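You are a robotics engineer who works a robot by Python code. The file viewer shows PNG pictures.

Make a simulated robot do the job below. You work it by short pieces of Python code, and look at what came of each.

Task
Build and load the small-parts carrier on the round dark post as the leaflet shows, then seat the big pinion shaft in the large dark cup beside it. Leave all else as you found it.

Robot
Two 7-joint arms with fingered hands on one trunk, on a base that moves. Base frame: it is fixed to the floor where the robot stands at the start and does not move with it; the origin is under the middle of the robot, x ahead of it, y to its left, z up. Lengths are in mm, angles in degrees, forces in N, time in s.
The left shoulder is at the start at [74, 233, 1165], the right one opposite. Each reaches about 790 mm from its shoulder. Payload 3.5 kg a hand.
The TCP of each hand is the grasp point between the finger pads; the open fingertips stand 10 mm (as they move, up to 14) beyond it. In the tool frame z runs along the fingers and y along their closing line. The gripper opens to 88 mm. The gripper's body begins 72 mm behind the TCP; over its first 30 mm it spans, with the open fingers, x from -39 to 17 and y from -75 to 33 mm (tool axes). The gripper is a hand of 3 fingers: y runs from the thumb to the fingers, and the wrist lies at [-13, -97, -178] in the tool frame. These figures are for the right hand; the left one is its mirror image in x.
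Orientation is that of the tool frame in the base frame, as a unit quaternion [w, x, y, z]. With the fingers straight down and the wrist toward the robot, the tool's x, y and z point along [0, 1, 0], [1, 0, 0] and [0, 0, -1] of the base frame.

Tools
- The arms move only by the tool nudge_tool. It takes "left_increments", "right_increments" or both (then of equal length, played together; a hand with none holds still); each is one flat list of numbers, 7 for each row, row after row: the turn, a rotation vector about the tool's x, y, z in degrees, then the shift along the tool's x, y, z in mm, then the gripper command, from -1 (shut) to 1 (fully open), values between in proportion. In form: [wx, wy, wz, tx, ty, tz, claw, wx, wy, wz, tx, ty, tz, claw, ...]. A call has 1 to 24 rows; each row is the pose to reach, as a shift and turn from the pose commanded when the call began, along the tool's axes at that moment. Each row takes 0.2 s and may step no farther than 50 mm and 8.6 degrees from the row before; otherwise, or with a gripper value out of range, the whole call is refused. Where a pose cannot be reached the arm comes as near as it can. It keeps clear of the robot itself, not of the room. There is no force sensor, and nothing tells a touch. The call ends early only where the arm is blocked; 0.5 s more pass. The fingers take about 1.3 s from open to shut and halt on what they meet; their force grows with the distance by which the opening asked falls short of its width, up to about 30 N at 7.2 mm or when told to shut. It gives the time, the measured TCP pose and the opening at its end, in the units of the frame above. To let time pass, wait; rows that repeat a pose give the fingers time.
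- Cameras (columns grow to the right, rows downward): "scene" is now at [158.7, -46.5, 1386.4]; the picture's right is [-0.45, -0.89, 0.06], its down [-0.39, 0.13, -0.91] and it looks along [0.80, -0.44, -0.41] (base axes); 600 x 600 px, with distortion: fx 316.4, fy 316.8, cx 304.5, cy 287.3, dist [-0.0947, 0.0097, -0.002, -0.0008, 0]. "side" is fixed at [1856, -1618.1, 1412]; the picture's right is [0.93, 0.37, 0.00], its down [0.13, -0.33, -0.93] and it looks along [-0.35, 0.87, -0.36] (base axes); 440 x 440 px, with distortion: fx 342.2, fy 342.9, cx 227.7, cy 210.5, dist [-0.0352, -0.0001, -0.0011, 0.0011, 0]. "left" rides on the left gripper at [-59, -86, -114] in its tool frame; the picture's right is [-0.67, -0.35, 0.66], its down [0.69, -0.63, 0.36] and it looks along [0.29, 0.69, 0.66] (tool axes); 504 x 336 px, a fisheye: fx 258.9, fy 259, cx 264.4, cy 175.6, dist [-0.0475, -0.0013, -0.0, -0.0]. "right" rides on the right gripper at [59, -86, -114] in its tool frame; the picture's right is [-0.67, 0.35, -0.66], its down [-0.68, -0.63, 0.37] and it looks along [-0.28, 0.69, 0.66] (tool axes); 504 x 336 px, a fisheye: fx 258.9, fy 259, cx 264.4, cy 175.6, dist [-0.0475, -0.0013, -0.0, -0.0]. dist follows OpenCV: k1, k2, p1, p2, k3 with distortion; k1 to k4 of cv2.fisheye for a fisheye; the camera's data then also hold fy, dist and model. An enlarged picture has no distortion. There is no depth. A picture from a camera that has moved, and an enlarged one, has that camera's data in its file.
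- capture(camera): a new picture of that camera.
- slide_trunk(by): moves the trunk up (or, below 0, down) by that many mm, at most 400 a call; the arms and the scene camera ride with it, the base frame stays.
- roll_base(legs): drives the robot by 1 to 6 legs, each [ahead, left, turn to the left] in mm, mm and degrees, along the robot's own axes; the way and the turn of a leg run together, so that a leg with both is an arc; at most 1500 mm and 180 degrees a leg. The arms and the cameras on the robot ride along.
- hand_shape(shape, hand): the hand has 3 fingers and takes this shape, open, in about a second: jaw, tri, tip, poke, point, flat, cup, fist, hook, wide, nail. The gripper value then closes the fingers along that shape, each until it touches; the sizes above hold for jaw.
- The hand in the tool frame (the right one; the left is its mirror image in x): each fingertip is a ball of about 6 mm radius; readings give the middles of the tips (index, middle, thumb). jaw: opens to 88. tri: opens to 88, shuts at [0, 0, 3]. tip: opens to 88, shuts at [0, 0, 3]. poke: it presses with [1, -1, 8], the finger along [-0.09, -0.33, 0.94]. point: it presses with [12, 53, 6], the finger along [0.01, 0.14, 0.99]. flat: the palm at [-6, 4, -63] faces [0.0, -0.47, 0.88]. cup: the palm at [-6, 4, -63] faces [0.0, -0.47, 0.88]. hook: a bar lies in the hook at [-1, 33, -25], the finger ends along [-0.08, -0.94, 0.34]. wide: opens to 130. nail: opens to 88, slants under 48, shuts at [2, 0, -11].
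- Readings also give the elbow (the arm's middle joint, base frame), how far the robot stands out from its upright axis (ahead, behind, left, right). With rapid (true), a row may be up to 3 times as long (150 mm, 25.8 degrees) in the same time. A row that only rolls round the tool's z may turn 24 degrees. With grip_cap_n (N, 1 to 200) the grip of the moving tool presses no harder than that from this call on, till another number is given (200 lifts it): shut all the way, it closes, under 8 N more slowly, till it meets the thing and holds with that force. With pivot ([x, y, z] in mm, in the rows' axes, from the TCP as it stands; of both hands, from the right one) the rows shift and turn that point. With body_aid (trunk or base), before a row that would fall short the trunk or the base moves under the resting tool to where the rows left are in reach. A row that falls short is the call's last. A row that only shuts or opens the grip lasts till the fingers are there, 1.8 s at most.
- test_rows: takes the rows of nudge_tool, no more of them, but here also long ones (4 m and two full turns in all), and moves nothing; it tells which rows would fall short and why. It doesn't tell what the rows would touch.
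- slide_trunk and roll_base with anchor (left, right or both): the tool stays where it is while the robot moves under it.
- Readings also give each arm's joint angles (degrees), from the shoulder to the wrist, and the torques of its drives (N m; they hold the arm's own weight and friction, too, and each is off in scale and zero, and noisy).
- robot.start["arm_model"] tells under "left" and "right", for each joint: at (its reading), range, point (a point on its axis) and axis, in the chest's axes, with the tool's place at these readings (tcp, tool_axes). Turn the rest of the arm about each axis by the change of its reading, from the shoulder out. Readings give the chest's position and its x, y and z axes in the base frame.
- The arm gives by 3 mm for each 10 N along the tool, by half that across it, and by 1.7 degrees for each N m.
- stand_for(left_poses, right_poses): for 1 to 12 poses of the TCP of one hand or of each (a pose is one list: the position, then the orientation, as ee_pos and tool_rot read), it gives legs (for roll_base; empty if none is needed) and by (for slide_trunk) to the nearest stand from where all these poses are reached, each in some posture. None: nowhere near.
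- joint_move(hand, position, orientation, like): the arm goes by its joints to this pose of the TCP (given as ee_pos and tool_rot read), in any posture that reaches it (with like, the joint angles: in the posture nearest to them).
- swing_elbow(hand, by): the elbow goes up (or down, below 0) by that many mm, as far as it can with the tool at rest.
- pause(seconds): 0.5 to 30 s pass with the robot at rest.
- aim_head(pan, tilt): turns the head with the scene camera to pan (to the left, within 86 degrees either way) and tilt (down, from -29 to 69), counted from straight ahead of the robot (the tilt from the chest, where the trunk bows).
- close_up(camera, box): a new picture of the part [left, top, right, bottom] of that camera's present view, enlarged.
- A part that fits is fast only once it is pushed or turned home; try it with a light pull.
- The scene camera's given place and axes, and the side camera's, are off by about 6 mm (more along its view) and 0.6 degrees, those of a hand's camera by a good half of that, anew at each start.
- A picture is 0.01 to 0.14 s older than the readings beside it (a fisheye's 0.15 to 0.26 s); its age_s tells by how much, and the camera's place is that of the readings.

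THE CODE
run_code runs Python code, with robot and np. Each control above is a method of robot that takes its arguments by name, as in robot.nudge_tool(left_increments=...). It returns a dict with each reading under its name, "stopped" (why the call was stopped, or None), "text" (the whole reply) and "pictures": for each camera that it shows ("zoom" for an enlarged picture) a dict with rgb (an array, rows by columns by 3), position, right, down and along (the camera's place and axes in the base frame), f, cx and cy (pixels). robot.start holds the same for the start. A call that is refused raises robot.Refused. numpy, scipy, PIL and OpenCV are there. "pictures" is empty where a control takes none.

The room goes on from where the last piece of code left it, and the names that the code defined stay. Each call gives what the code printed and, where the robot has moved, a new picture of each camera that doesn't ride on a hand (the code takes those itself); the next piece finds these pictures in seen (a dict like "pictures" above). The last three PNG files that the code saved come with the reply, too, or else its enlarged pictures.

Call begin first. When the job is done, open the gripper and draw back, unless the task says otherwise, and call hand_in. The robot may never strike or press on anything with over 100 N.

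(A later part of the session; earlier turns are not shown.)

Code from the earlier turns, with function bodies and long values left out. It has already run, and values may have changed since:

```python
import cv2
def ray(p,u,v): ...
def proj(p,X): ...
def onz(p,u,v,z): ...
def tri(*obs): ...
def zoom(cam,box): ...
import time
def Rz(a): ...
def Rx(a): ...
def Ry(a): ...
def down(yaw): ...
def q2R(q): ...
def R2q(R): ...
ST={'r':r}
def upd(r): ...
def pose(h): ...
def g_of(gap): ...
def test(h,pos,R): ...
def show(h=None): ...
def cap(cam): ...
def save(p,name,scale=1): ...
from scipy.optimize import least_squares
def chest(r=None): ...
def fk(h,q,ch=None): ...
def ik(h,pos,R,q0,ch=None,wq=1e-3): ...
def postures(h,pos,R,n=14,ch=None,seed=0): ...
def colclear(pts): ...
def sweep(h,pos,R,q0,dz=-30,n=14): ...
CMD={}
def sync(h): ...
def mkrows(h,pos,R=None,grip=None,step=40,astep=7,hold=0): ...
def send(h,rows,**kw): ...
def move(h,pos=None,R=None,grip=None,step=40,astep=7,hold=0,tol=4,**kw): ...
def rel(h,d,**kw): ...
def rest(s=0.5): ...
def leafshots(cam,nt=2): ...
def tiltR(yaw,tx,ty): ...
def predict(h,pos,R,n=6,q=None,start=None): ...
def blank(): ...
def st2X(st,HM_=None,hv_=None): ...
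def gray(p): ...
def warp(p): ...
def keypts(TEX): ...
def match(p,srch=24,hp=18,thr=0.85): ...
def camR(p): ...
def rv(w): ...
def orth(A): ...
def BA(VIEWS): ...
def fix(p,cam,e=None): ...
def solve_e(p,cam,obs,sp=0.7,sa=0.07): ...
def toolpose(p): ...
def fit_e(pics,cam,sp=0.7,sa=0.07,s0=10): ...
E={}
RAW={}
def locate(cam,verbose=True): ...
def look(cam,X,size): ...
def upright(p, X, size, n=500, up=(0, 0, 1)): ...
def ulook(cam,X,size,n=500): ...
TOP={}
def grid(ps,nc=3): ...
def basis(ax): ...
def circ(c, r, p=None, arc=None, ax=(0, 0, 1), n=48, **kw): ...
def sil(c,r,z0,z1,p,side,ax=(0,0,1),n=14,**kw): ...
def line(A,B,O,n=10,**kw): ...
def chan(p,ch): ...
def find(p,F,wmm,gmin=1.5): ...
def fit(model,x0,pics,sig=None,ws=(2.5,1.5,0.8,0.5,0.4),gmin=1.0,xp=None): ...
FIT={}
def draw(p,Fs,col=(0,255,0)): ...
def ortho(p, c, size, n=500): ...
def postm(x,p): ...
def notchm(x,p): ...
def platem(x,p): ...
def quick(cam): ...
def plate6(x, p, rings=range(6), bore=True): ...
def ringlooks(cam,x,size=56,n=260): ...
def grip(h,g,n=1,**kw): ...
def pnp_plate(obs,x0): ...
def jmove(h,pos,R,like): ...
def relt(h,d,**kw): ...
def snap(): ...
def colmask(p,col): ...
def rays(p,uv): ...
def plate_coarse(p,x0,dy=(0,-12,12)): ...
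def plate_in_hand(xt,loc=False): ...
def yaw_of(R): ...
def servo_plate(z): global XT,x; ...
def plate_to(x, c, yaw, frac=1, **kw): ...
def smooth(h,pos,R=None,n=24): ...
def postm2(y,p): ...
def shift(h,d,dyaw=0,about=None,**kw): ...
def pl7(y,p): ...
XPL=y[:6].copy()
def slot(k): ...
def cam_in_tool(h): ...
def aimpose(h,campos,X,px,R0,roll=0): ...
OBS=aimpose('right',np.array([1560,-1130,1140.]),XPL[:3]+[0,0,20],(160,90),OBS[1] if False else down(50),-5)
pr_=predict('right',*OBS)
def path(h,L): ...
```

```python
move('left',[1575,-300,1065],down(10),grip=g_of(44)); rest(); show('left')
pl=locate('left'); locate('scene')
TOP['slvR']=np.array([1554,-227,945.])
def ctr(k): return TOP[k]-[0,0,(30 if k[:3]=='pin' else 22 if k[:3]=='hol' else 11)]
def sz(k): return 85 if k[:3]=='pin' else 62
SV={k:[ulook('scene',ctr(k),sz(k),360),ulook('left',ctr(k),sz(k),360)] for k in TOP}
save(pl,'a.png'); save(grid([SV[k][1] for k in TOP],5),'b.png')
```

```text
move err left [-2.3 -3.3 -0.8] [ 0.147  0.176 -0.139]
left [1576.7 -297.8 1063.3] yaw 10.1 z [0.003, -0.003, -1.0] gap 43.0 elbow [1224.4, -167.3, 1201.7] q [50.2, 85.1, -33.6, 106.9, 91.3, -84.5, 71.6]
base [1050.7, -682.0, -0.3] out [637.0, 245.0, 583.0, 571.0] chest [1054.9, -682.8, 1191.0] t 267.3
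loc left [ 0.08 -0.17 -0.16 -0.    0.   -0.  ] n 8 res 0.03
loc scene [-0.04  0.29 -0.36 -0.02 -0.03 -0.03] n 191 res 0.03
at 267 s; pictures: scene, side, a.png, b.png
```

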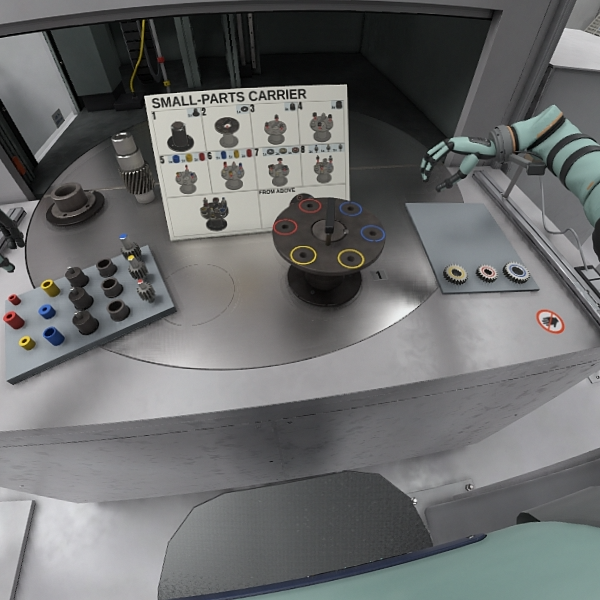

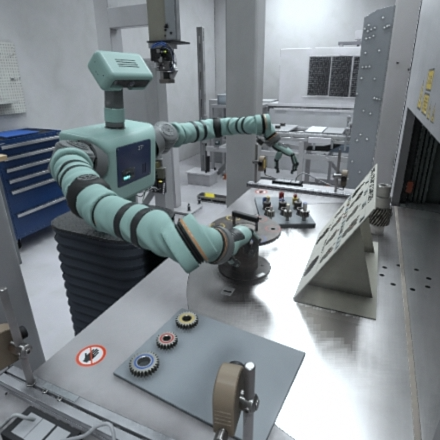

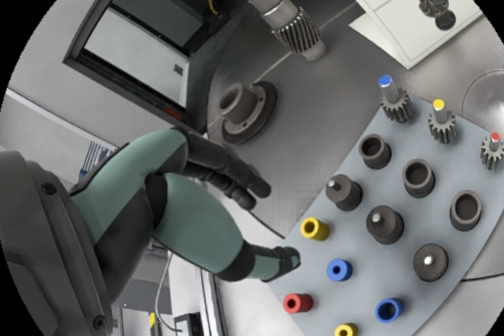

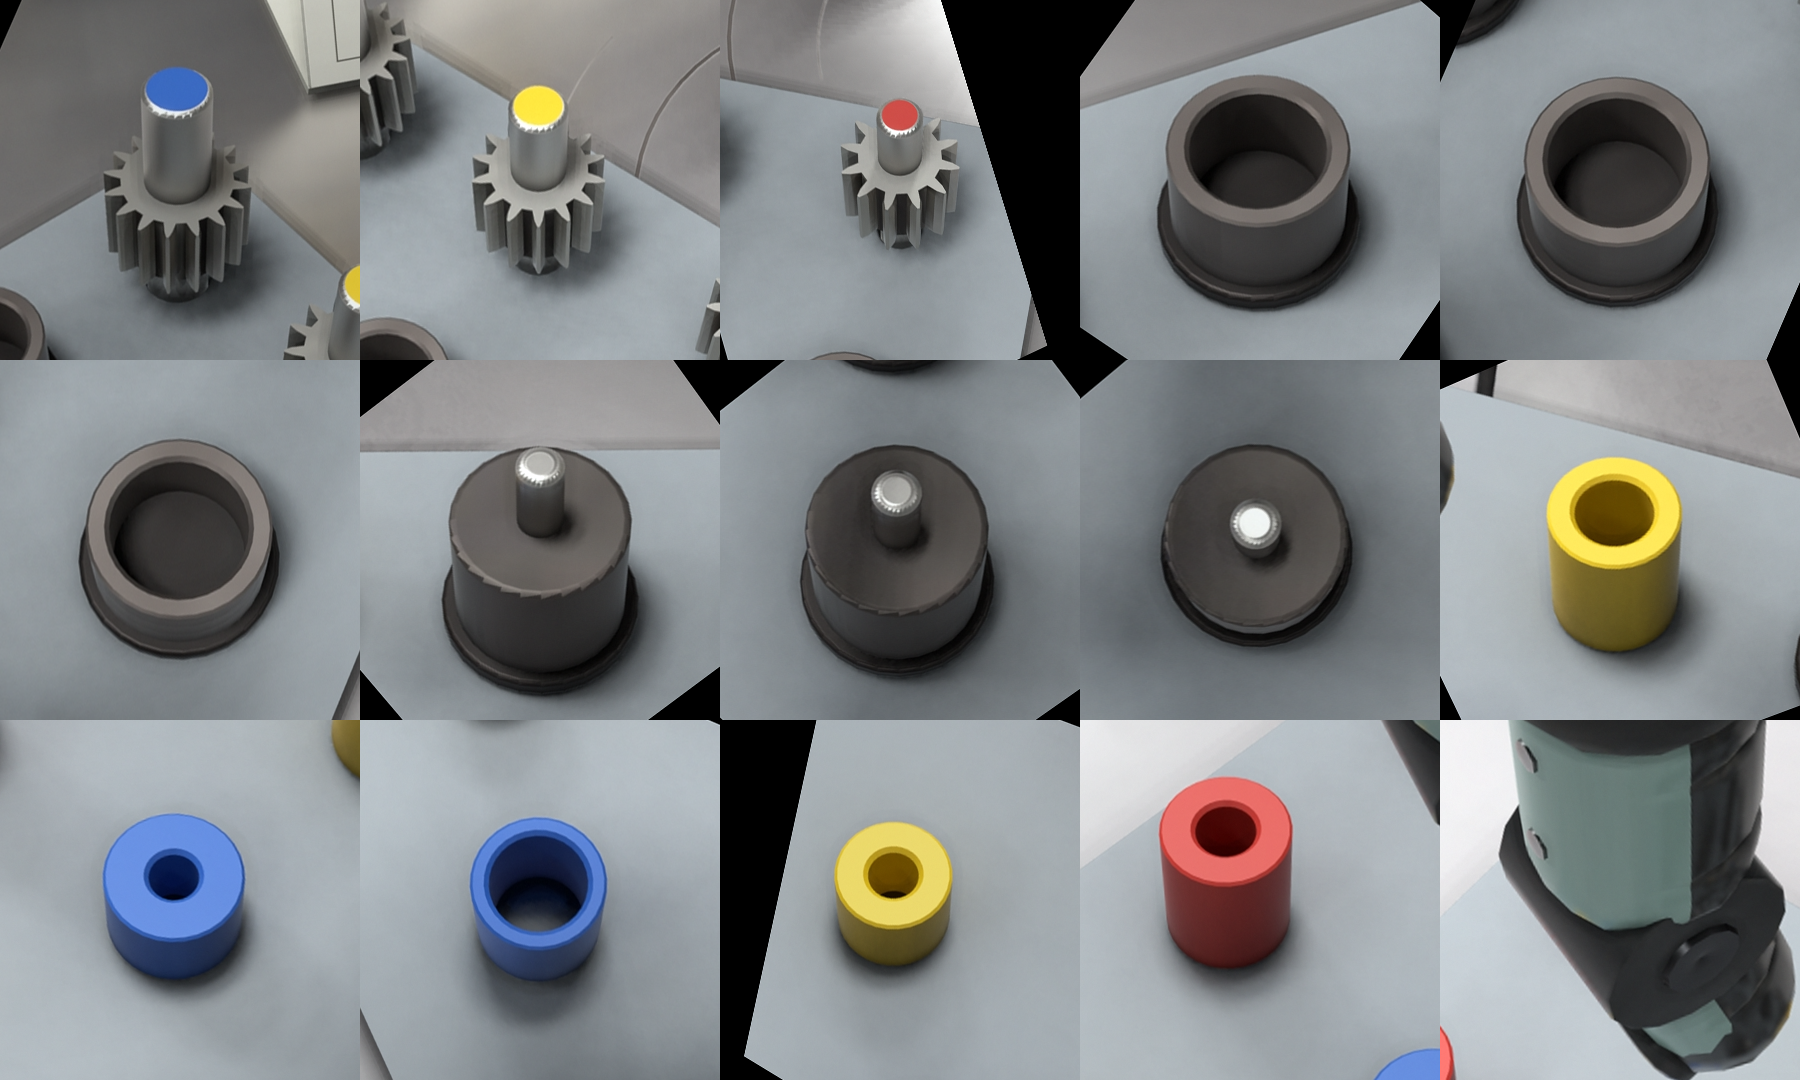

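```python
def sdf(prof,r,z):
    A=prof; B=np.roll(prof,-1,0); p=np.stack([r,z],-1)[...,None,:]; e=B-A
    t=np.clip(((p-A)*e).sum(-1)/np.maximum((e*e).sum(-1),1e-9),0,1); d=np.linalg.norm(p-A-t[...,None]*e,axis=-1)
    d=np.where((A[:,0]==0)&(B[:,0]==0),1e3,d).min(-1)
    zz=z[...,None]; cr=((A[:,1]>zz)!=(B[:,1]>zz))&(r[...,None]<A[:,0]+(zz-A[:,1])*e[:,0]/np.where(e[:,1]==0,1e-9,e[:,1]))
    return np.where(cr.sum(-1)%2==1,-d,d)
def prof_tube(d):
    R,H,b=d; return np.array([(b+.9,0),(R-.6,0),(R,.6),(R,H-.6),(R-.6,H),(b+.9,H),(b,H-.9),(b,.9)]),[]
def prof_hol(d):
    Rf,hf,R,H,rp,Hp,rg,lg=d
    return np.array([(0,-lg),(rg-1,-lg),(rg,-lg+1),(rg,0),(Rf-.6,0),(Rf,.6),(Rf,hf-.6),(Rf-.6,hf),(R,hf),(R,H-.8),(R-.8,H),(rp,H),(rp,Hp-1.3),(rp-1.3,Hp),(0,Hp)]),[]
def prof_cup(d):
    Rf,hf,R,H,b,hb,rg,lg=d
    return np.array([(0,-lg),(rg-1,-lg),(rg,-lg+1),(rg,0),(Rf-.6,0),(Rf,.6),(Rf,hf-.6),(Rf-.6,hf),(R,hf),(R,H-.7),(R-.7,H),(b+1,H),(b,H-1),(b,hb),(0,hb)]),[]
def prof_pin(d):
    rs,H,Rg,g0,g1,rc=d   # origin at the top, the gear body between -g1 and -g0
    return np.array([(0,-H),(rs-1.2,-H),(rs,-H+1.2),(rs,-g1),(Rg,-g1),(Rg,-g0),(rs,-g0),(rs,-1.2),(rs-1.2,0),(0,0)]),[(rc,0,'sat',-1)]
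class Obj:
    def __init__(s,name,fn,dims,c,skip=(),tilt=(0,0)):
        s.name=name;s.fn=fn;s.d=np.array(dims,float);s.c=np.array(c,float);s.t=np.array(tilt,float);s.skip=skip
    def R(s): return rv([s.t[0],s.t[1],0])
    def copy(s): return Obj(s.name,s.fn,s.d,s.c,s.skip,s.t)
    def dist(s,X):
        L=(X-s.c)@s.R(); r=np.hypot(L[...,0],L[...,1]); pr=s.fn(s.d)[0]; out=np.full(r.shape,9.)
        m=(r<pr[:,0].max()+1)&(L[...,2]>pr[:,1].min()-1)&(L[...,2]<pr[:,1].max()+1)
        if m.any(): out[m]=sdf(pr,r[m],L[...,2][m])
        return out
TS_=np.r_[0.5,1,1.5,2,3,4,5.5,np.arange(7,60,2),np.arange(60,130,4)]
def capsules(h,p=None):
    tp,R=toolpose(p) if p is not None else pose(h); out=[]
    for i,T in enumerate(ST['r'][h+'_fingertips']):
        T=np.array(T,float)
        K=[T,T+[0,10,-17],T+[0,18,-40],T+[0,18,-80]] if i<2 else [T,T+[0,-9,-14],T+[0,-20,-40],T+[0,-22,-80]]
        rad=[7.5,8.5,9.5] if i<2 else [8,10.5,15]
        for j in range(3): out.append((tp+R@K[j],tp+R@K[j+1],rad[j]))
    return out
def handle_caps():
    v=Rz(XPL[3])@[0,1,0]; c=XPL[:3]
    return [(c+37*v+[0,0,32.5],c-37*v+[0,0,32.5],9.5),(c+36*v,c+36*v+[0,0,26],5),(c-36*v,c-36*v+[0,0,26],5)]
def capdist(X,caps):
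    out=np.full(X.shape[:-1],99.)
    for A,B,r in caps:
        e=B-A; t=np.clip((X-A)@e/(e@e),0,1); out=np.minimum(out,np.linalg.norm(X-A-t[...,None]*e,axis=-1)-r)
    return out
def samples(o,p,others=(),caps=(),ds=1.3):
    pr,dec=o.fn(o.d); R=o.R(); cam=R.T@(p['position']-o.c); n=len(pr); S=[]  # i,j,u,theta,isline,decal
    a0=np.arctan2(cam[1],cam[0]); D=np.hypot(cam[0],cam[1])
    for i in range(n):
        if pr[i,0]==0 or i in o.skip: continue
        e0=pr[i]-pr[i-1]; e1=pr[(i+1)%n]-pr[i]
        if e0[0]*e1[1]-e0[1]*e1[0]>1e-9:
            m=int(np.clip(2*np.pi*pr[i,0]/ds,20,90)); S+=[(i,i,0,t,0,-1) for t in a0+np.arange(m)*2*np.pi/m]
        if abs(e1[0])<1e-9 and e1[1]>1.5 and D>pr[i,0]*1.05 and (i+1)%n not in o.skip:
            m=max(2,int(e1[1]/ds))
            for sd in(1,-1): S+=[(i,(i+1)%n,u,a0+sd*np.arccos(pr[i,0]/D),1,-1) for u in (np.arange(m)+.5)/m]
    for k,dd in enumerate(dec):
        m=int(np.clip(2*np.pi*dd[0]/ds,24,70)); S+=[(0,0,0,t,0,k) for t in np.arange(m)*2*np.pi/m]
    S=np.array(S,float); P=locpts(o,S,o.d)@R.T+o.c; d=P-p['position']; d/=np.linalg.norm(d,axis=1)[:,None]
    back=P[:,None,:]+d[:,None,:]*np.array([.3,.6,1,1.5,2.2,3])[None,:,None]
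    ok=(o.dist(back).min(1)>-0.02)|(S[:,5]>=0); S=S[ok];P=P[ok];d=d[ok]
    fr=P[:,None,:]-d[:,None,:]*TS_[None,:,None]; ok=o.dist(fr).min(1)>-0.03
    for q in others:
        if q is not o: ok&=q.dist(fr).min(1)>np.where(S[:,5]>=0,-0.03,-0.03)
    if caps: ok&=capdist(np.concatenate([fr,P[:,None,:]],1),caps).min(1)>0
    return S[ok]
def locpts(o,S,d):
    pr,dec=o.fn(d); i=S[:,0].astype(int);j=S[:,1].astype(int); rz=pr[i]+(pr[j]-pr[i])*S[:,2:3]
    if dec: k=S[:,5].astype(int); rz=np.where((k>=0)[:,None],np.array([x[:2] for x in dec],float)[np.maximum(k,0)],rz)
    return np.c_[rz[:,0]*np.cos(S[:,3]),rz[:,0]*np.sin(S[:,3]),rz[:,1]]
def feats(o,S):
    R=o.R(); P=locpts(o,S,o.d)@R.T+o.c; O=np.c_[np.cos(S[:,3]),np.sin(S[:,3]),0*S[:,3]]
    T=np.where(S[:,4:5]>0,[[0,0,1.]],np.cross([0,0,1.],O)); dec=o.fn(o.d)[1]; out=[]
    for k in np.unique(S[:,5]).astype(int):
        m=S[:,5]==k; F=dict(P=P[m],O=O[m]@R.T,T=T[m]@R.T,idx=np.nonzero(m)[0])
        if k>=0: F.update(ch=dec[k][2],pol=dec[k][3])
        out.append(F)
    return out
def shifted(p,t):
    q=dict(p); q['position']=p['position']+t; return q
def ofit(objs,sigs,pics,csig=None,others=(),caps=(),ws=(2.5,1.5,0.8,0.5,0.35),gmin=1.0,ct=None):
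    # sigs[i]: prior widths of x,y,z,tilt x,tilt y and of the sizes (0 = fixed); csig: per camera name
    cams=sorted({p['cam'] for p in pics}); csig=csig or {}; ct=ct or {}
    x=np.concatenate([np.r_[o.c,o.t,o.d] for o in objs]+[ct.get(c,np.zeros(3)) for c in cams]); xp=x.copy(); xp[len(x)-3*len(cams):]=0
    sg=np.concatenate([np.r_[s_,np.zeros(5+len(o.d)-len(s_))] for o,s_ in zip(objs,sigs)]+[np.full(3,csig.get(c,0.)) for c in cams]); fr=sg>0
    off=np.cumsum([0]+[5+len(o.d) for o in objs]); allo=list(objs)+list(others)
    def put(x):
        for o,a in zip(objs,off): o.c=x[a:a+3].copy();o.t=x[a+3:a+5].copy();o.d=x[a+5:a+5+len(o.d)].copy()
        return {c:x[off[-1]+3*i:off[-1]+3*i+3].copy() for i,c in enumerate(cams)}
    for p in pics:
        for ch in('rgb','sat','gray'): chan(p,ch)
    for it,w in enumerate(ws):
        T=put(x); OB=[]
        if it in(0,1,3): SS={(i,j):samples(o,shifted(p,T[p['cam']]),allo,caps) for i,o in enumerate(objs) for j,p in enumerate(pics) if inview(p,o)}
        for (i,j),S in SS.items():
            if not len(S): continue
            p=shifted(pics[j],T[pics[j]['cam']])
            for F in feats(objs[i],S):
                e,nr,ok,sc=find(p,F,w,gmin); ok&=valid(p,e)
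                if ok.any(): OB.append((i,j,S[F['idx'][ok]],e[ok],nr[ok],sc))
        c=max(0.1,w/5)
        def raw(y):
            xx=x.copy(); xx[fr]=y; T=put(xx); Rs=[o.R() for o in objs]
            return [((proj(pics[j],locpts(objs[i],S,objs[i].d)@Rs[i].T+objs[i].c-T[pics[j]['cam']])-e)*nr).sum(1)/sc for i,j,S,e,nr,sc in OB]
        def f(y):
            r_=np.concatenate(raw(y))/c; return np.r_[0.6*np.sign(r_)*np.sqrt(np.log1p(r_**2)),(y-xp[fr])/sg[fr]]
        s=least_squares(f,x[fr],max_nfev=12,x_scale='jac'); x[fr]=s.x
    rr=raw(x[fr]); T=put(x); st={}
    for (i,j,S,e,nr,sc),r_ in zip(OB,rr):
        k=objs[i].name+'/'+pics[j]['cam']; a=st.setdefault(k,[0,0]); a[0]+=int((np.abs(r_)<0.2).sum()); a[1]+=len(r_)
    FIT.clear(); FIT.update(st=st,T=T,SS=SS); return T
def inview(p,o):
    u,v=proj(p,o.c)[0]; H,W=p['rgb'].shape[:2]; m=p['f']*45/np.linalg.norm(o.c-p['position'])
    return -m<u<W+m and -m<v<H+m
def valid(p,e):
    if '_ok' not in p: p['_ok']=cv2.erode((p['rgb'].max(2)>0).astype(np.uint8),np.ones((9,9),np.uint8))>0
    H,W=p['_ok'].shape; return p['_ok'][np.clip(e[:,1].astype(int),0,H-1),np.clip(e[:,0].astype(int),0,W-1)]
def odraw(p,objs,T=None,others=(),caps=()):
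    q=shifted(p,(T or {}).get(p['cam'],np.zeros(3))); Fs=[]
    for o,col in zip(objs,[(0,255,0),(255,0,255),(0,255,255),(255,128,0)]*3):
        S=samples(o,q,list(objs)+list(others),caps,ds=1.8)
        if len(S): Fs+=[dict(F,col=col) for F in feats(o,S)]
    return draw(q,Fs)
PART={}
for k,X in TOP.items():
    if k[:3]=='hol': PART[k]=Obj(k,prof_hol,[17.7,3,15.5,29.5,4,45.5,5.7,9],[X[0],X[1],917],skip=(1,2,3))
    if k[:3]=='cup': PART[k]=Obj(k,prof_cup,[17.7,3,15.5,25,11.5,7,5.7,9],[X[0],X[1],917],skip=(1,2,3))
    if k[:3]=='slv': PART[k]=Obj(k,prof_tube,[11.2,28,dict(B=8.2,Y=6.7,R=5.2)[k[3]]],[X[0],X[1],917])
    if k[:3]=='bsh': PART[k]=Obj(k,prof_tube,[dict(B=11.8,Y=9.8,R=7.8)[k[3]],16,4.25],[X[0],X[1],917])
for k,sg in [('hol1',[1,1,1,2,.5,2]),('hol2',[1,1,1,2,.5,2]),('hol3',[1,1,1,2,.5,2]),('cup1',[1,1,1,2,1]),('cup2',[1,1,1,2,1]),('cup3',[1,1,1,2,1]),('slvB',[1,2,1]),('slvY',[1,2,1]),('slvR',[1,2,1]),('bshB',[1,2,1]),('bshY',[1,2,1])]:
    o=PART[k]; t0=time.time(); T=ofit([o],[[3,3,2,0,0]+sg],SV[k],dict(left=0.5),ws=(3,2,1.2,0.7,0.4)); print(k,np.round(o.c,1),np.round(o.d,2),FIT['st'],np.round(T['left'],1),round(time.time()-t0,1)); o.T=T
save(grid([odraw(p,[PART[k]],PART[k].T) for k in ['hol1','cup2','slvY','bshB'] for p in SV[k]],4),'a.png')
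```

```text
hol1 [1641.2 -314.6  920.4] [17.86  3.   15.43 26.34  4.   42.38  5.7   9.  ] {'hol1/scene': [101, 112], 'hol1/left': [116, 132]} [ 0.   0.1 -0.3] 0.6
hol2 [1583.1 -338.9  917. ] [17.82  4.05 15.43 30.25  4.02 46.3   5.7   9.  ] {'hol2/scene': [151, 168], 'hol2/left': [144, 162]} [-0.2 -0.2 -0.7] 0.5
hol3 [1525.7 -362.6  916.7] [17.81  4.18 15.48 30.27  3.89 41.97  5.7   9.  ] {'hol3/scene': [156, 173], 'hol3/left': [168, 177]} [-0.2 -0.2 -0.7] 0.5
cup1 [1662.8 -368.8  916.1] [17.73  5.18 15.46 25.25 11.61  7.    5.7   9.  ] {'cup1/scene': [137, 152], 'cup1/left': [125, 147]} [-0.1 -0.2 -0.3] 0.5
cup2 [1605.6 -392.4  915.7] [17.81  5.06 15.51 25.22 12.13  7.    5.7   9.  ] {'cup2/scene': [138, 175], 'cup2/left': [136, 152]} [-0.3 -0.  -0.3] 0.5
cup3 [1548.1 -416.2  915.7] [17.84  5.05 15.51 25.25 12.24  7.    5.7   9.  ] {'cup3/scene': [135, 170], 'cup3/left': [138, 152]} [-0.3 -0.  -0.3] 0.4
slvB [1504.4 -310.6  915.7] [11.24 29.13  8.17] {'slvB/scene': [128, 133], 'slvB/left': [126, 131]} [-0.2 -0.2 -0.5] 0.4
slvY [1620.7 -267.1  916.6] [11.23 28.35  6.65] {'slvY/scene': [113, 122], 'slvY/left': [105, 113]} [-0.1 -0.1 -0.3] 0.3
slvR [1551.2 -223.4  916.7] [10.76 27.05  5.15] {'slvR/scene': [29, 45], 'slvR/left': [36, 57]} [-0.1 -0.  -0. ] 0.4
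bshB [1566.8 -274.6  915.8] [11.69 18.05  4.13] {'bshB/scene': [96, 104], 'bshB/left': [85, 94]} [-0.1 -0.2 -0.3] 0.5
bshY [1500.4 -259.1  916.4] [ 9.71 17.28  4.12] {'bshY/scene': [91, 93], 'bshY/left': [82, 85]} [-0.1 -0.2 -0.5] 0.5
at 267 s; pictures: a.png
```

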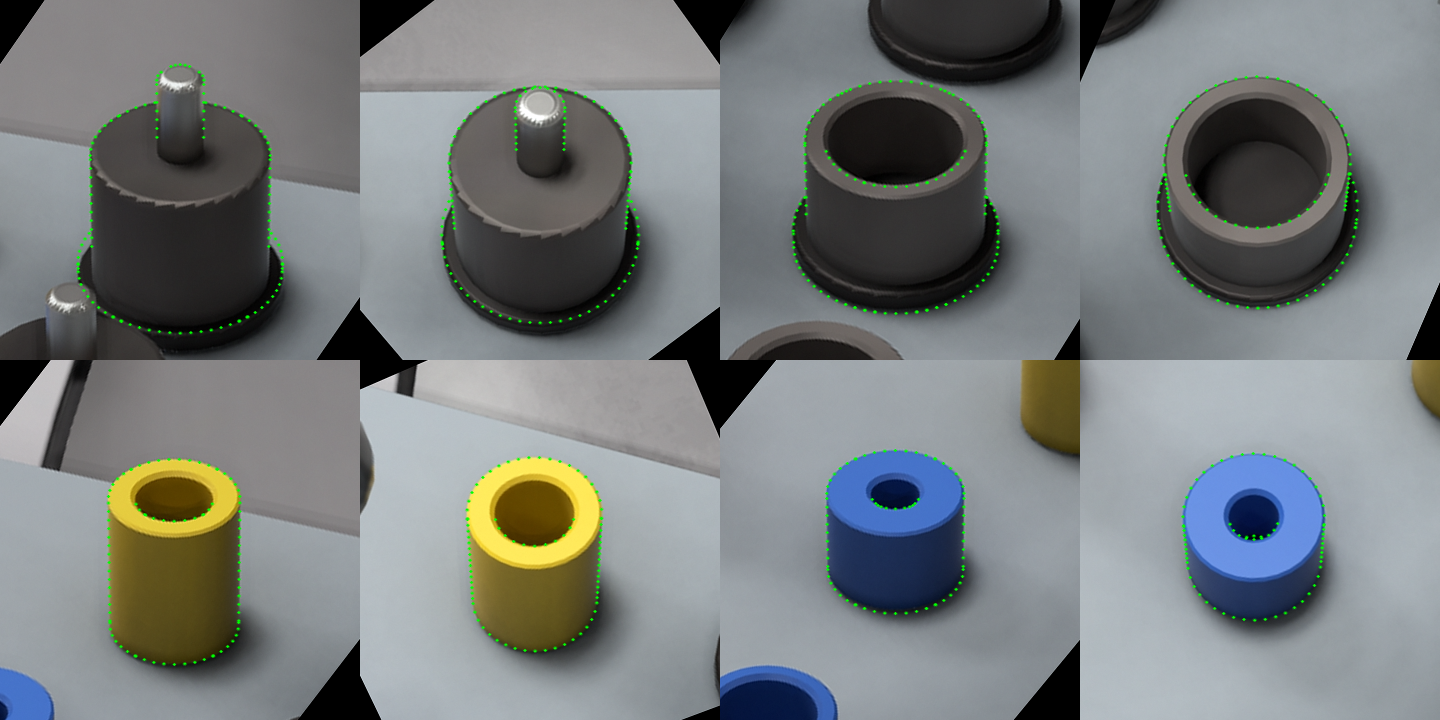

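```python
ZT=916.7
for k,o in PART.items():
    o.c[2]=ZT
    if k[:3]=='hol': o.d=np.array([17.8,4,15.47,30,4,46,5.7,9])
    if k[:3]=='cup': o.d=np.array([17.8,4,15.48,24.3,11.62,7,5.7,9])
    if k[:3]=='slv': o.d[:2]=[11.22,28]
    if k[:3]=='bsh': o.d[1:]=[16.8,4.2]
PART['bshR'].d[0]=7.7
PART['slvR'].c[:2]=onz(SV['slvR'][0],*[0,0],0)[:2]*0+[1553,-227]
def mid(o): pr=o.fn(o.d)[0]; return o.c+o.R()[:,2]*(pr[:,1].min()+pr[:,1].max())/2
def span(o): pr=o.fn(o.d)[0]; return max(np.ptp(pr[:,1]),2*pr[:,0].max())*1.15+14
def eyes(cams,loc=True):
    for c in cams:
        if loc: locate(c,False)
        else: quick(c)
def handpose(h,T=None):
    tp,R=toolpose(fix(RAW[h],h,E[h])); return tp+(T or {}).get(h,0),R
def hcaps(h): return capsules(h,fix(RAW[h],h,E[h]))
def measure_at_rest(h,o,cams=None,n=360,name='a.png',ws=(3,2,1.2,0.7,0.4),others=None):
    cams=cams or [h,'scene']; eyes(cams); ps=[ulook(c,mid(o),span(o),n) for c in cams]; cp=hcaps(h)
    oth=[q for q in PART.values() if q is not o and np.linalg.norm(q.c-o.c)<130] if others is None else others
    T=ofit([o],[[2,2,0.3,0,0]],ps,{h:0.7,'scene':0.4},others=oth,caps=cp,ws=ws)
    tp,R=handpose(h,T); L=R.T@(o.c-tp)
    print(o.name,'at',np.round(o.c,1),'in tool',np.round(L,1),FIT['st'],'tilt',np.round(np.degrees(R[:2,2]),2))
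    save(grid([odraw(p,[o],T,oth,cp) for p in ps],len(ps)),name); return tp,R,L
def align(h,o,tp,R,want,yaw,step=8):
    # bring the tool upright to the yaw, with the part's origin at 'want' in the tool frame
    Rw=down(yaw); p0,R0=CMD[h]
    return move(h,p0+(o.c-Rw@np.array(want,float))-tp,orth(Rw@R.T@R0),step=step)
o=PART['hol3']; yaw=-22.5
move('left',o.c+[0,0,110],down(yaw)); move('left',o.c-down(yaw)@[1.5,0,62],step=15); rest()
tp,R,L=measure_at_rest('left',o)
align('left',o,tp,R,[1.5,0,22.5],yaw); rest()
tp,R,L=measure_at_rest('left',o,name='b.png'); show('left')
```

```text
hol3 at [1525.5 -362.5  917.1] in tool [-1.1 -0.7 59.4] {'hol3/left': [130, 138], 'hol3/scene': [169, 178]} tilt [0.34 0.06]
hol3 at [1525.5 -362.5  917.3] in tool [ 1.3 -0.1 23.1] {'hol3/left': [105, 136], 'hol3/scene': [171, 179]} tilt [-0.22  0.13]
left [1525.7 -364.4  940.5] yaw -22.3 z [-0.004, 0.002, -1.0] gap 43.6 elbow [1197.9, -159.2, 1140.4] q [29.2, 78.7, -30.0, 114.6, 82.9, -61.0, 36.9]
base [1050.7, -682.0, -0.3] out [637.0, 245.0, 592.0, 571.0] chest [1053.5, -683.5, 1192.3] t 272.9
at 273 s; pictures: scene, side, a.png, b.png
```

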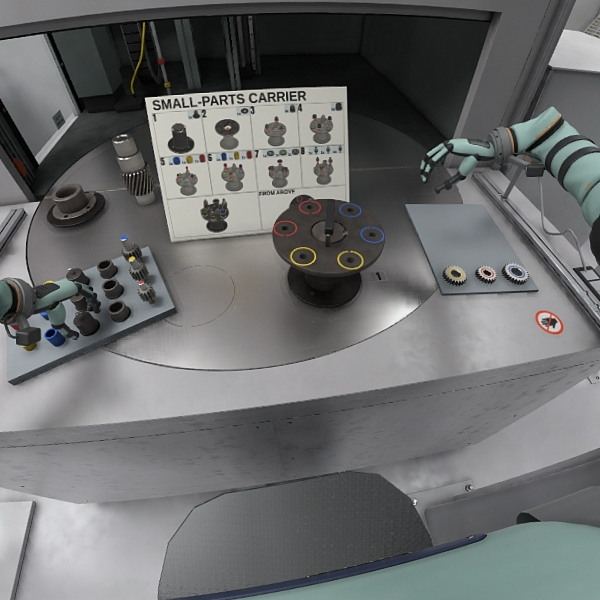

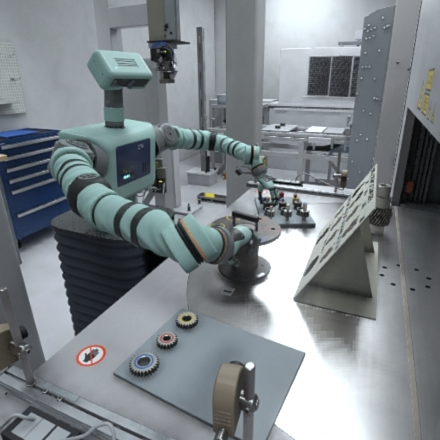

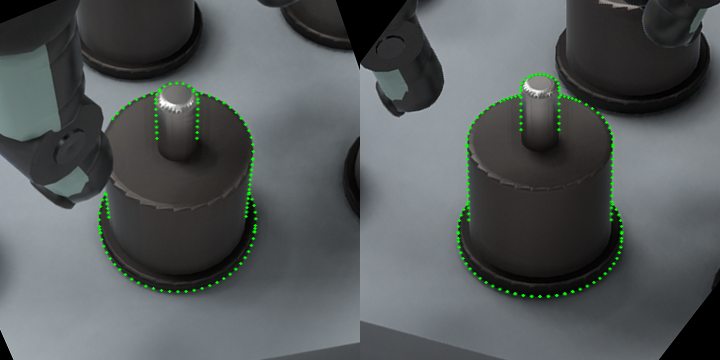

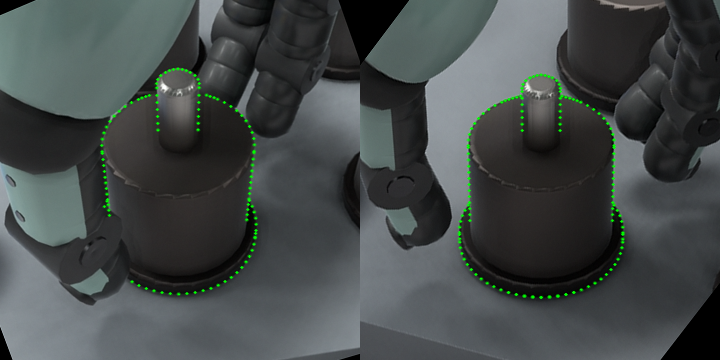

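```python
HELD={}
def hold_from(h,o,tp,R): HELD[h]=(R.T@(o.c-tp),R.T@o.R()[:,2])
def set_from_hand(h,o):
    tp,R=handpose(h); o.c=tp+R@HELD[h][0]; ax=R@HELD[h][1]; o.t=np.degrees([-np.arcsin(ax[1]),np.arcsin(ax[0])])
def measure_held(h,o,cams,n=360,name='a.png',ws=(2.5,1.5,0.8,0.5,0.35),dsig=(),sig=(1.5,1.5,1.5,3,3)):
    eyes(cams); set_from_hand(h,o); ps=[ulook(c,mid(o),span(o),n) for c in cams]; cp=hcaps(h)
    T=ofit([o],[list(sig)+list(dsig)],ps,{'left':0.4,'right':0.4,'scene':0.4},caps=cp,ws=ws)
    tp,R=handpose(h,T); hold_from(h,o,tp,R)
    print(o.name,'held',np.round(o.c,1),'tilt',np.round(o.t,1),'in tool',np.round(HELD[h][0],1),np.round(np.degrees(HELD[h][1][:2]),1),FIT['st'],'gap',ST['r'][h+'_finger_gap'])
    if name: save(grid([odraw(p,[o],T,(),cp) for p in ps],len(ps)),name)
    return ps
hold_from('left',o,tp,R)
r=grip('left',-1,2,grip_cap_n=7); print(r['left_finger_gap'],r['left_fingertips'])
rel('left',[0,0,16],step=2); rest(); o.skip=()
measure_held('left',o,['left','scene'])
rest(5); measure_held('left',o,['left','scene'],name='b.png'); print(ST['r']['left_fingertips'])
```

```text
25.5 [[-5.8, 16.9, 3.3], [9.1, 18.4, 3.5], [0.6, -21.1, 1.9]]
hol3 held [1524.4 -362.5  933.5] tilt [-0.5  0. ] in tool [ 1.3 -1.2 23. ] [ 0.6 -0.4] {'hol3/left': [100, 114], 'hol3/scene': [108, 139]} gap 23.9
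hol3 held [1524.5 -362.3  933.4] tilt [-0.5  0.1] in tool [ 1.4 -1.1 23.1] [ 0.5 -0.4] {'hol3/left': [96, 112], 'hol3/scene': [111, 138]} gap 23.9
[[-4.1, 16.9, 4.2], [8.1, 16.8, 3.1], [0.2, -20.1, 1.7]]
at 282 s; pictures: scene, side, a.png, b.png
```

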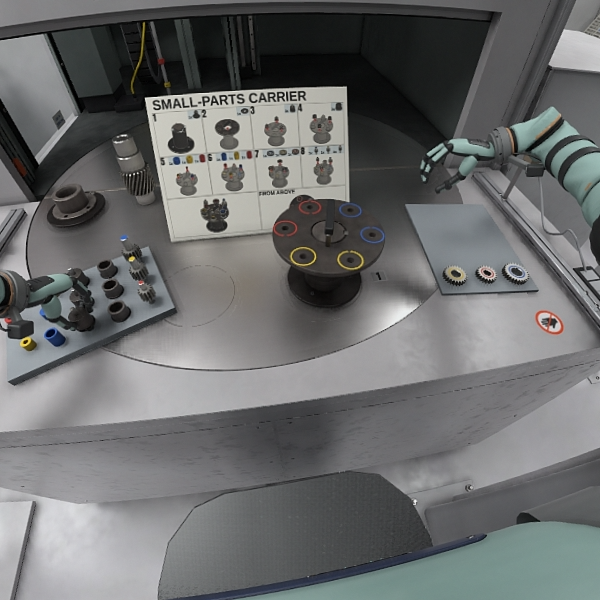

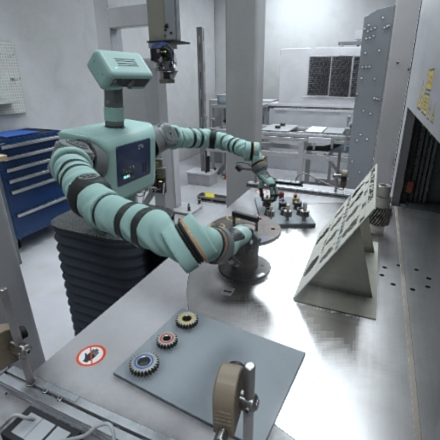

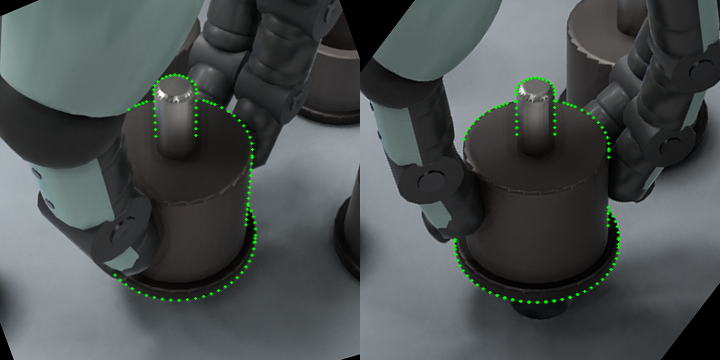

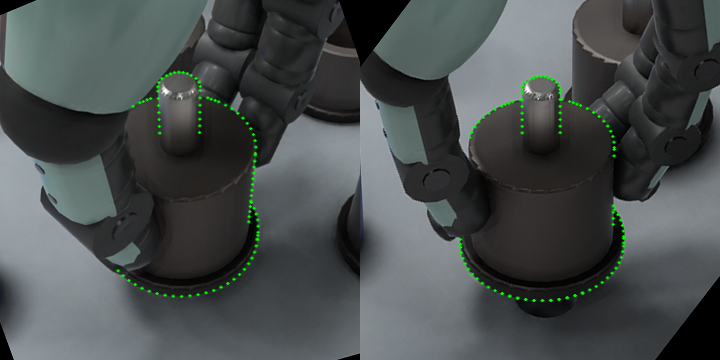

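```python
def prof_ring(d): return np.array([(0,-30.),(0.01,-30),(0,-29.9)]),[(20.75,0,'sat',-1),(18.55,0,'sat',1),(6.0,0,'gray',1)]
RING=[Obj('ring%d'%k,prof_ring,[],slot(k),skip=(0,1,2)) for k in range(6)]
def prof_plate(d): return np.array([(31.8,-10),(97.5,-10),(97.5,-0.05),(31.8,-0.05)]),[]
PLATE=Obj('plate',prof_plate,[],XPL[:3])
def carry(h,c,yaw,zt=1135,step=35):
    # part's origin to c, by way of the travel height
    Rw=down(yaw); ax=Rw@HELD[h][1]; w=np.cross(ax,[0,0,1]); Rw=rv(np.degrees(w))@Rw
    p0,R0=CMD[h]; g=np.array(c,float)-Rw@HELD[h][0]; zt=max(zt,g[2])
    move(h,[p0[0],p0[1],zt],step=30); move(h,[g[0],g[1],zt],Rw,step=step); move(h,g,step=15)
carry('left',slot(2)+[0,0,24],-22.5); rest(); show('left')
ps=measure_held('left',o,['left','scene','right'],n=450,dsig=[0,0,0,0,0,0,.5,2]); print(o.d)
```

```text
left [1658.9 -788.2 1078.5] yaw -22.3 z [-0.002, 0.013, -1.0] gap 24.0 elbow [1413.0, -510.1, 1204.0] q [94.9, 13.0, -57.1, 57.2, 81.5, -87.6, 65.5]
base [1050.7, -682.0, -0.3] out [659.0, 244.0, 303.0, 573.0] chest [1056.1, -684.4, 1191.2] t 289.2
hol3 held [1659.7 -785.7 1054.5] tilt [0.1 0.1] in tool [ 1.9 -1.2 23.3] [ 0.6 -0.2] {'hol3/left': [98, 113], 'hol3/scene': [95, 117], 'hol3/right': [116, 153]} gap 24.0
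[17.8    4.    15.47  30.     4.    46.     5.716  9.74 ]
at 289 s; pictures: scene, side, a.png
```

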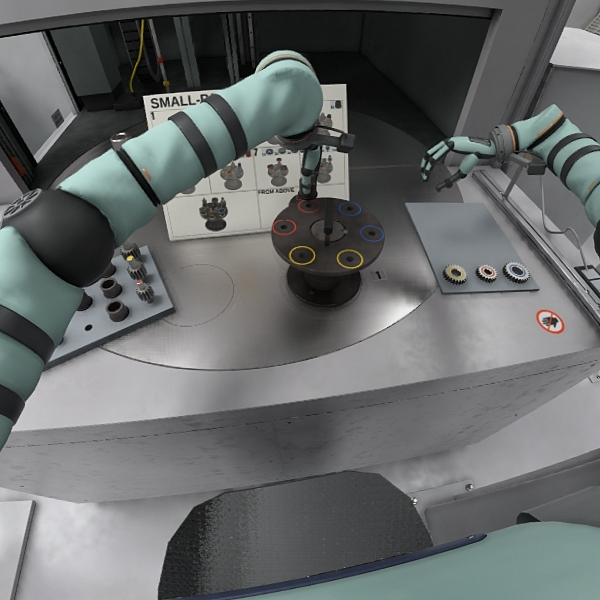

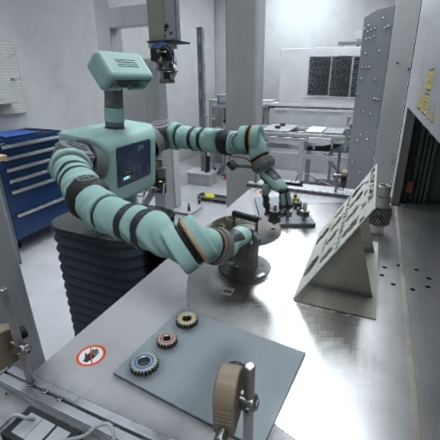

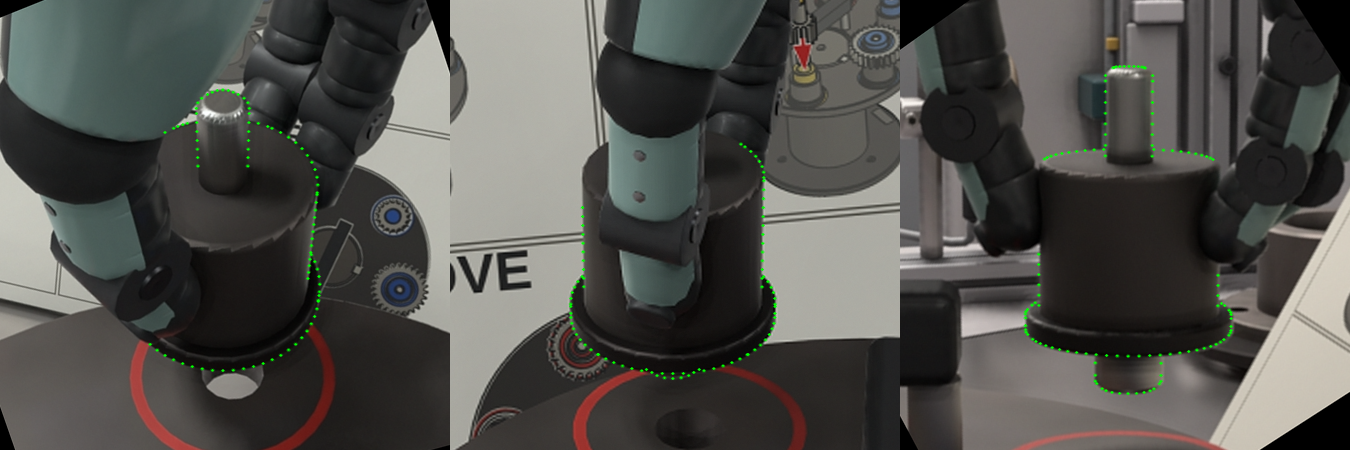

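```python
ON=[]   # parts placed on the carrier
def bottom(o): return o.fn(o.d)[0][:,1].min()
def gauge(h,o,tg,ztop,cams=('left','scene','right'),n=420,name='a.png',ws=(2.5,1.5,0.8,0.5,0.35),tsig=0,size=None,seed=True):
    # tg: list of target objects (first gives the axis); ztop: height of the entry
    eyes(cams)
    if seed: set_from_hand(h,o)
    pr=o.fn(o.d)[0]; zt=o.c[2]+pr[:,1].max(); zb=min(q.c[2] for q in tg)-6; zb=max(zb,ztop-22)
    cen=np.r_[tg[0].c[:2],(zt+zb)/2]; size=size or max(62,(zt-zb)*1.05+16,2*pr[:,0].max()+14)
    ps=[ulook(c,cen,size,n) for c in cams]; cp=hcaps(h)+handle_caps(); oth=[q for q in ON if q not in tg and q is not o]+[PLATE]
    T=ofit([o]+tg,[[1.5,1.5,1.5,3,3]]+[[tsig,tsig,0,0,0]]*len(tg),ps,{'left':0.5,'right':0.5,'scene':0.5},others=oth,caps=cp,ws=ws)
    tp,R=handpose(h,T); hold_from(h,o,tp,R)
    tip=o.c+o.R()[:,2]*bottom(o); err=np.r_[tip[:2]-tg[0].c[:2],tip[2]-ztop]
    print(o.name,'tip err',np.round(err,2),'tilt',np.round(o.t,1),'in tool',np.round(HELD[h][0],1),' '.join('%s %d/%d'%(k.split('/')[0]+k.split('/')[1][0].upper(),*v) for k,v in FIT['st'].items()))
    if name: save(grid([odraw(p,[o]+tg,T,oth,cp) for p in ps],len(ps)),name)
    return err,tip
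def correct(h,o,err,tip,dz,tilt=True,step=3):
    p0,R0=CMD[h]; dR=o.R().T if (tilt and np.linalg.norm(o.t)>0.4) else np.eye(3)
    move(h,tip+dR@(p0-tip)-np.r_[err[:2],0]+[0,0,dz],dR@R0,step=step,astep=1.5); rest()
def servo(h,o,tg,ztop,hover=2.5,tol=0.35,maxit=5,**kw):
    for it in range(maxit):
        err,tip=gauge(h,o,tg,ztop,**kw)
        if np.hypot(*err[:2])<tol and abs(err[2]-hover)<1.3 and np.linalg.norm(o.t)<1.0: return err
        if np.hypot(*err[:2])>8 or np.linalg.norm(o.t)>10 or it==maxit-1: print('NOT ALIGNED'); return None
        correct(h,o,err,tip,hover-err[2] if abs(err[2]-hover)>0.7 else 0)
for k in PART:
    if k[:3]in('hol','cup'): PART[k].d[6:]=[5.72,9.7]
err=servo('left',o,[RING[2]],XPL[2])
```

```text
hol3 tip err [ 2.24  2.58 13.1 ] tilt [0.  0.1] in tool [ 2.  -1.  23.5] hol3L 81/110 hol3S 101/121 hol3R 99/154 ring2L 93/98 ring2S 142/144 ring2R 153/168
hol3 tip err [ 0.42 -1.35  2.46] tilt [0.1 0.2] in tool [ 2.1 -1.  23.4] hol3L 84/111 hol3S 86/114 hol3R 110/156 ring2L 68/69 ring2S 104/106 ring2R 144/148
hol3 tip err [-0.22  0.28  2.54] tilt [0.  0.2] in tool [ 2.1 -0.9 23.5] hol3L 82/109 hol3S 87/114 hol3R 109/154 ring2L 72/72 ring2S 104/108 ring2R 145/151
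hol3 tip err [-0.3   0.3   2.57] tilt [0.1 0.3] in tool [ 2.1 -0.9 23.6] hol3L 84/108 hol3S 92/118 hol3R 103/155 ring2L 72/72 ring2S 104/108 ring2R 147/152
hol3 tip err [-0.26  0.35  2.56] tilt [0.1 0.2] in tool [ 2.1 -1.  23.5] hol3L 83/110 hol3S 89/116 hol3R 105/152 ring2L 72/72 ring2S 103/108 ring2R 148/152
NOT ALIGNED
at 293 s; pictures: scene, side, a.png
```

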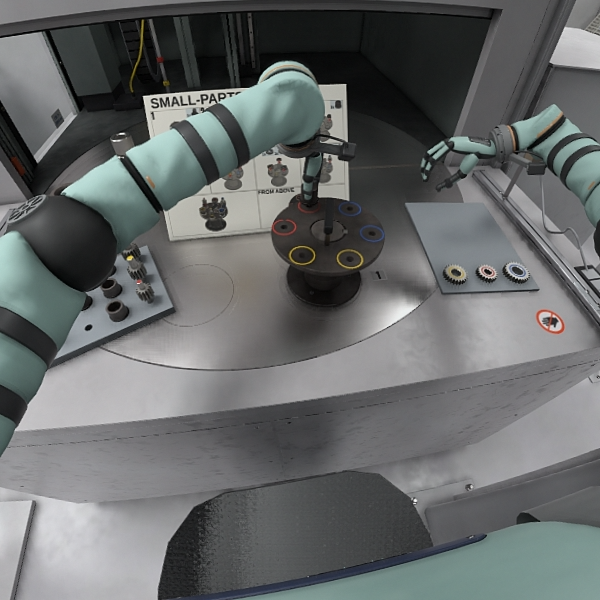

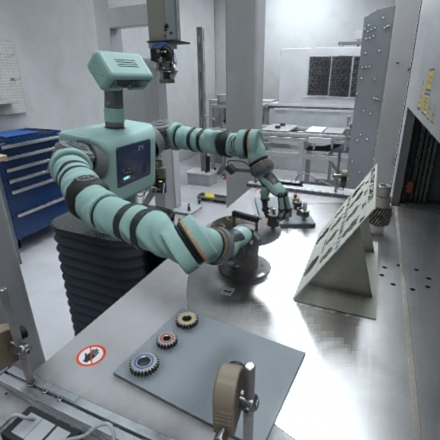

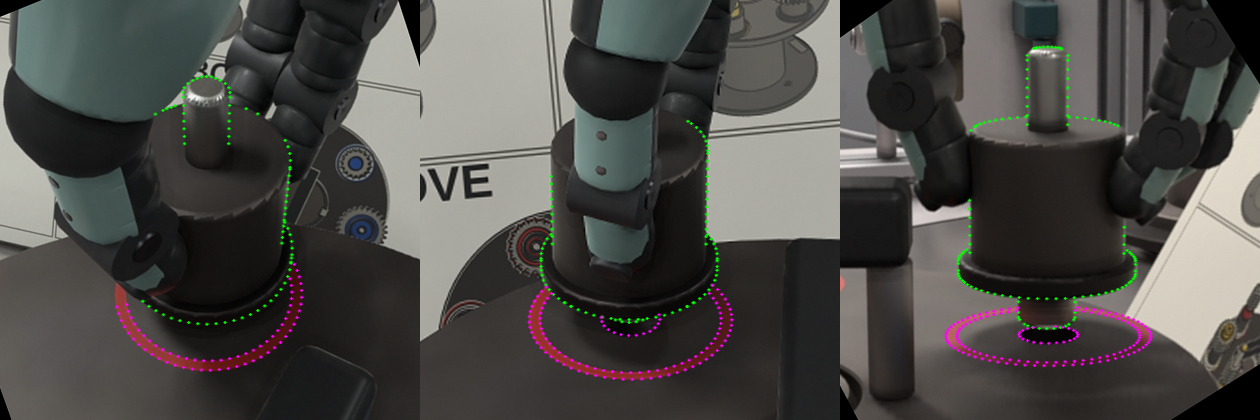

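```python
rel('left',[-0.2,0.3,-1.7],step=1); rest(); err,tip=gauge('left',o,[RING[2]],XPL[2])
rel('left',[-0.5*err[0],-0.5*err[1],-4.5],step=1); rest(); err,tip=gauge('left',o,[RING[2]],XPL[2],name='b.png')
```

```text
hol3 tip err [-0.39  0.2   0.47] tilt [-0.   0.4] in tool [ 2.  -1.  23.6] hol3L 76/109 hol3S 94/116 hol3R 106/153 ring2L 70/70 ring2S 95/99 ring2R 144/146
hol3 tip err [-0.4   0.11 -4.12] tilt [-0.2  0.4] in tool [ 1.9 -1.  23.5] hol3L 77/108 hol3S 75/108 hol3R 91/139 ring2L 68/68 ring2S 86/88 ring2R 109/113
at 296 s; pictures: scene, side, a.png, b.png
```

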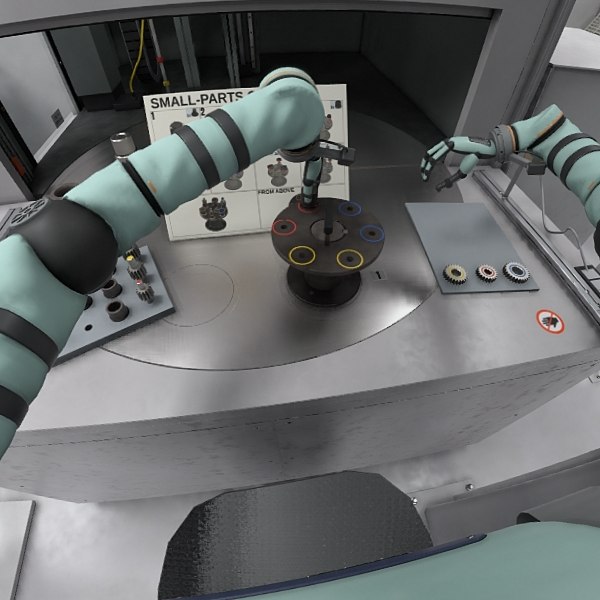

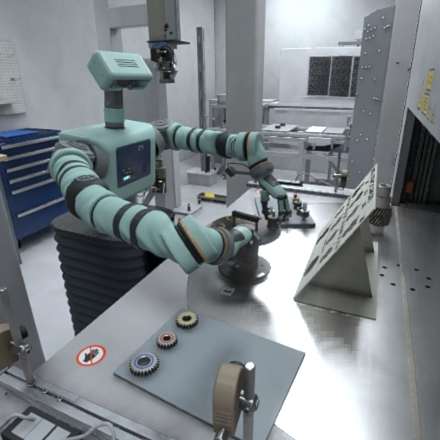

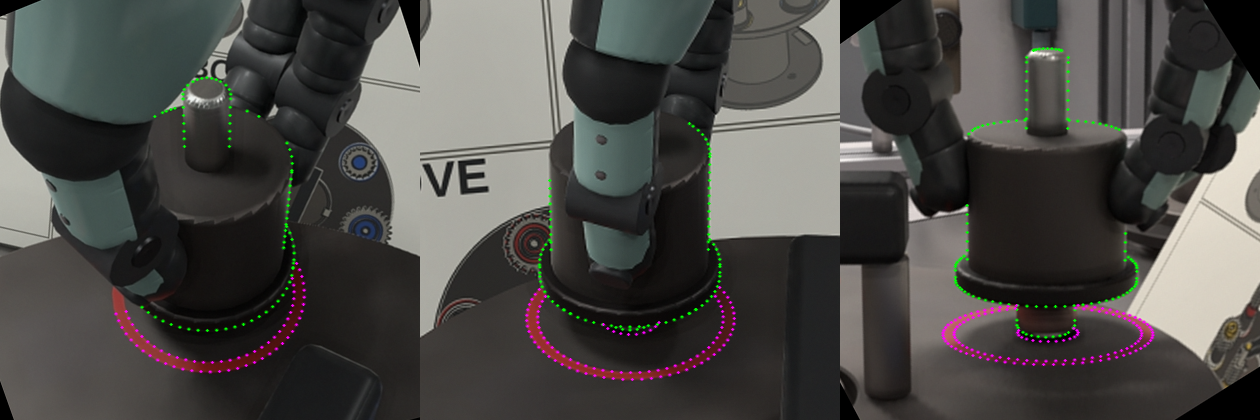

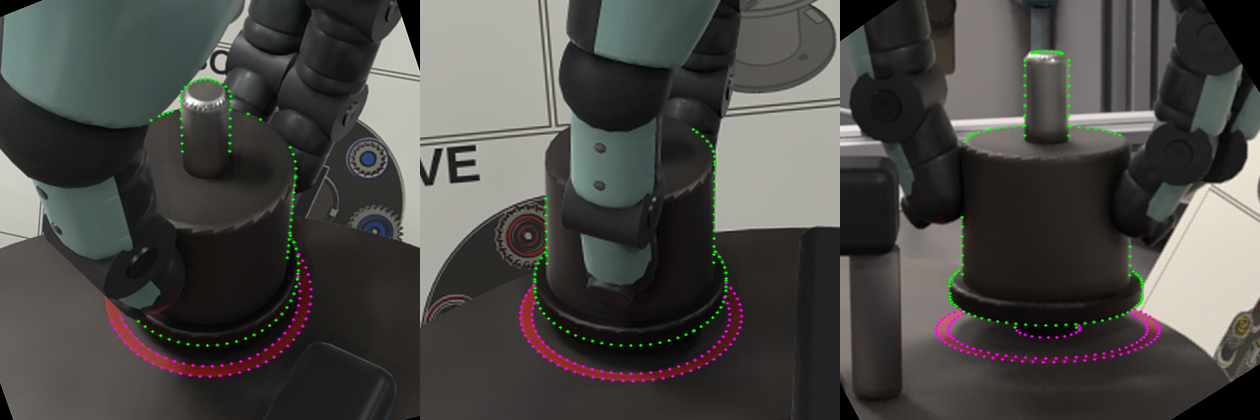

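```python
def verify(o,tg,z,cams=('left','scene','right'),name='a.png',n=400,h='left'):
    eyes(cams); o.c=np.r_[tg[0].c[:2],z]; o.t=np.zeros(2); pr=o.fn(o.d)[0]
    zt=z+pr[:,1].max(); zb=max(min(q.c[2] for q in tg)-6,z-30); cen=np.r_[o.c[:2],(zt+zb)/2]; size=max(62,(zt-zb)*1.05+16,2*pr[:,0].max()+14)
    ps=[ulook(c,cen,size,n) for c in cams]; cp=hcaps(h)+handle_caps(); oth=[q for q in ON if q not in tg and q is not o]+[PLATE]
    T=ofit([o]+tg,[[1,1,2,2,2]]+[[0]*5]*len(tg),ps,{'left':0.5,'right':0.5,'scene':0.5},others=oth,caps=cp,ws=(2,1.2,0.8,0.5,0.35))
    print('SEAT',o.name,'off',np.round(o.c-np.r_[tg[0].c[:2],z],2),'tilt',np.round(o.t,1),' '.join('%s %d/%d'%(k.split('/')[0]+k.split('/')[1][0].upper(),*v) for k,v in FIT['st'].items()))
    save(grid([odraw(p,[o]+tg,T,oth,cp) for p in ps],len(ps)),name)
    if o not in ON: ON.append(o)
rel('left',[0,0,-6.0],step=1.5); r=grip('left',g_of(42),2); print(r['left_finger_gap']); rel('left',[0,0,45],step=8); rest()
verify(o,[RING[2]],XPL[2])
```

```text
41.8
SEAT hol3 off [ 0.28 -0.11 -0.1 ] tilt [0.  0.2] hol3L 121/137 hol3S 125/141 hol3R 140/164 ring2L 88/89 ring2S 89/91 ring2R 86/86
at 302 s; pictures: scene, side, a.png
```

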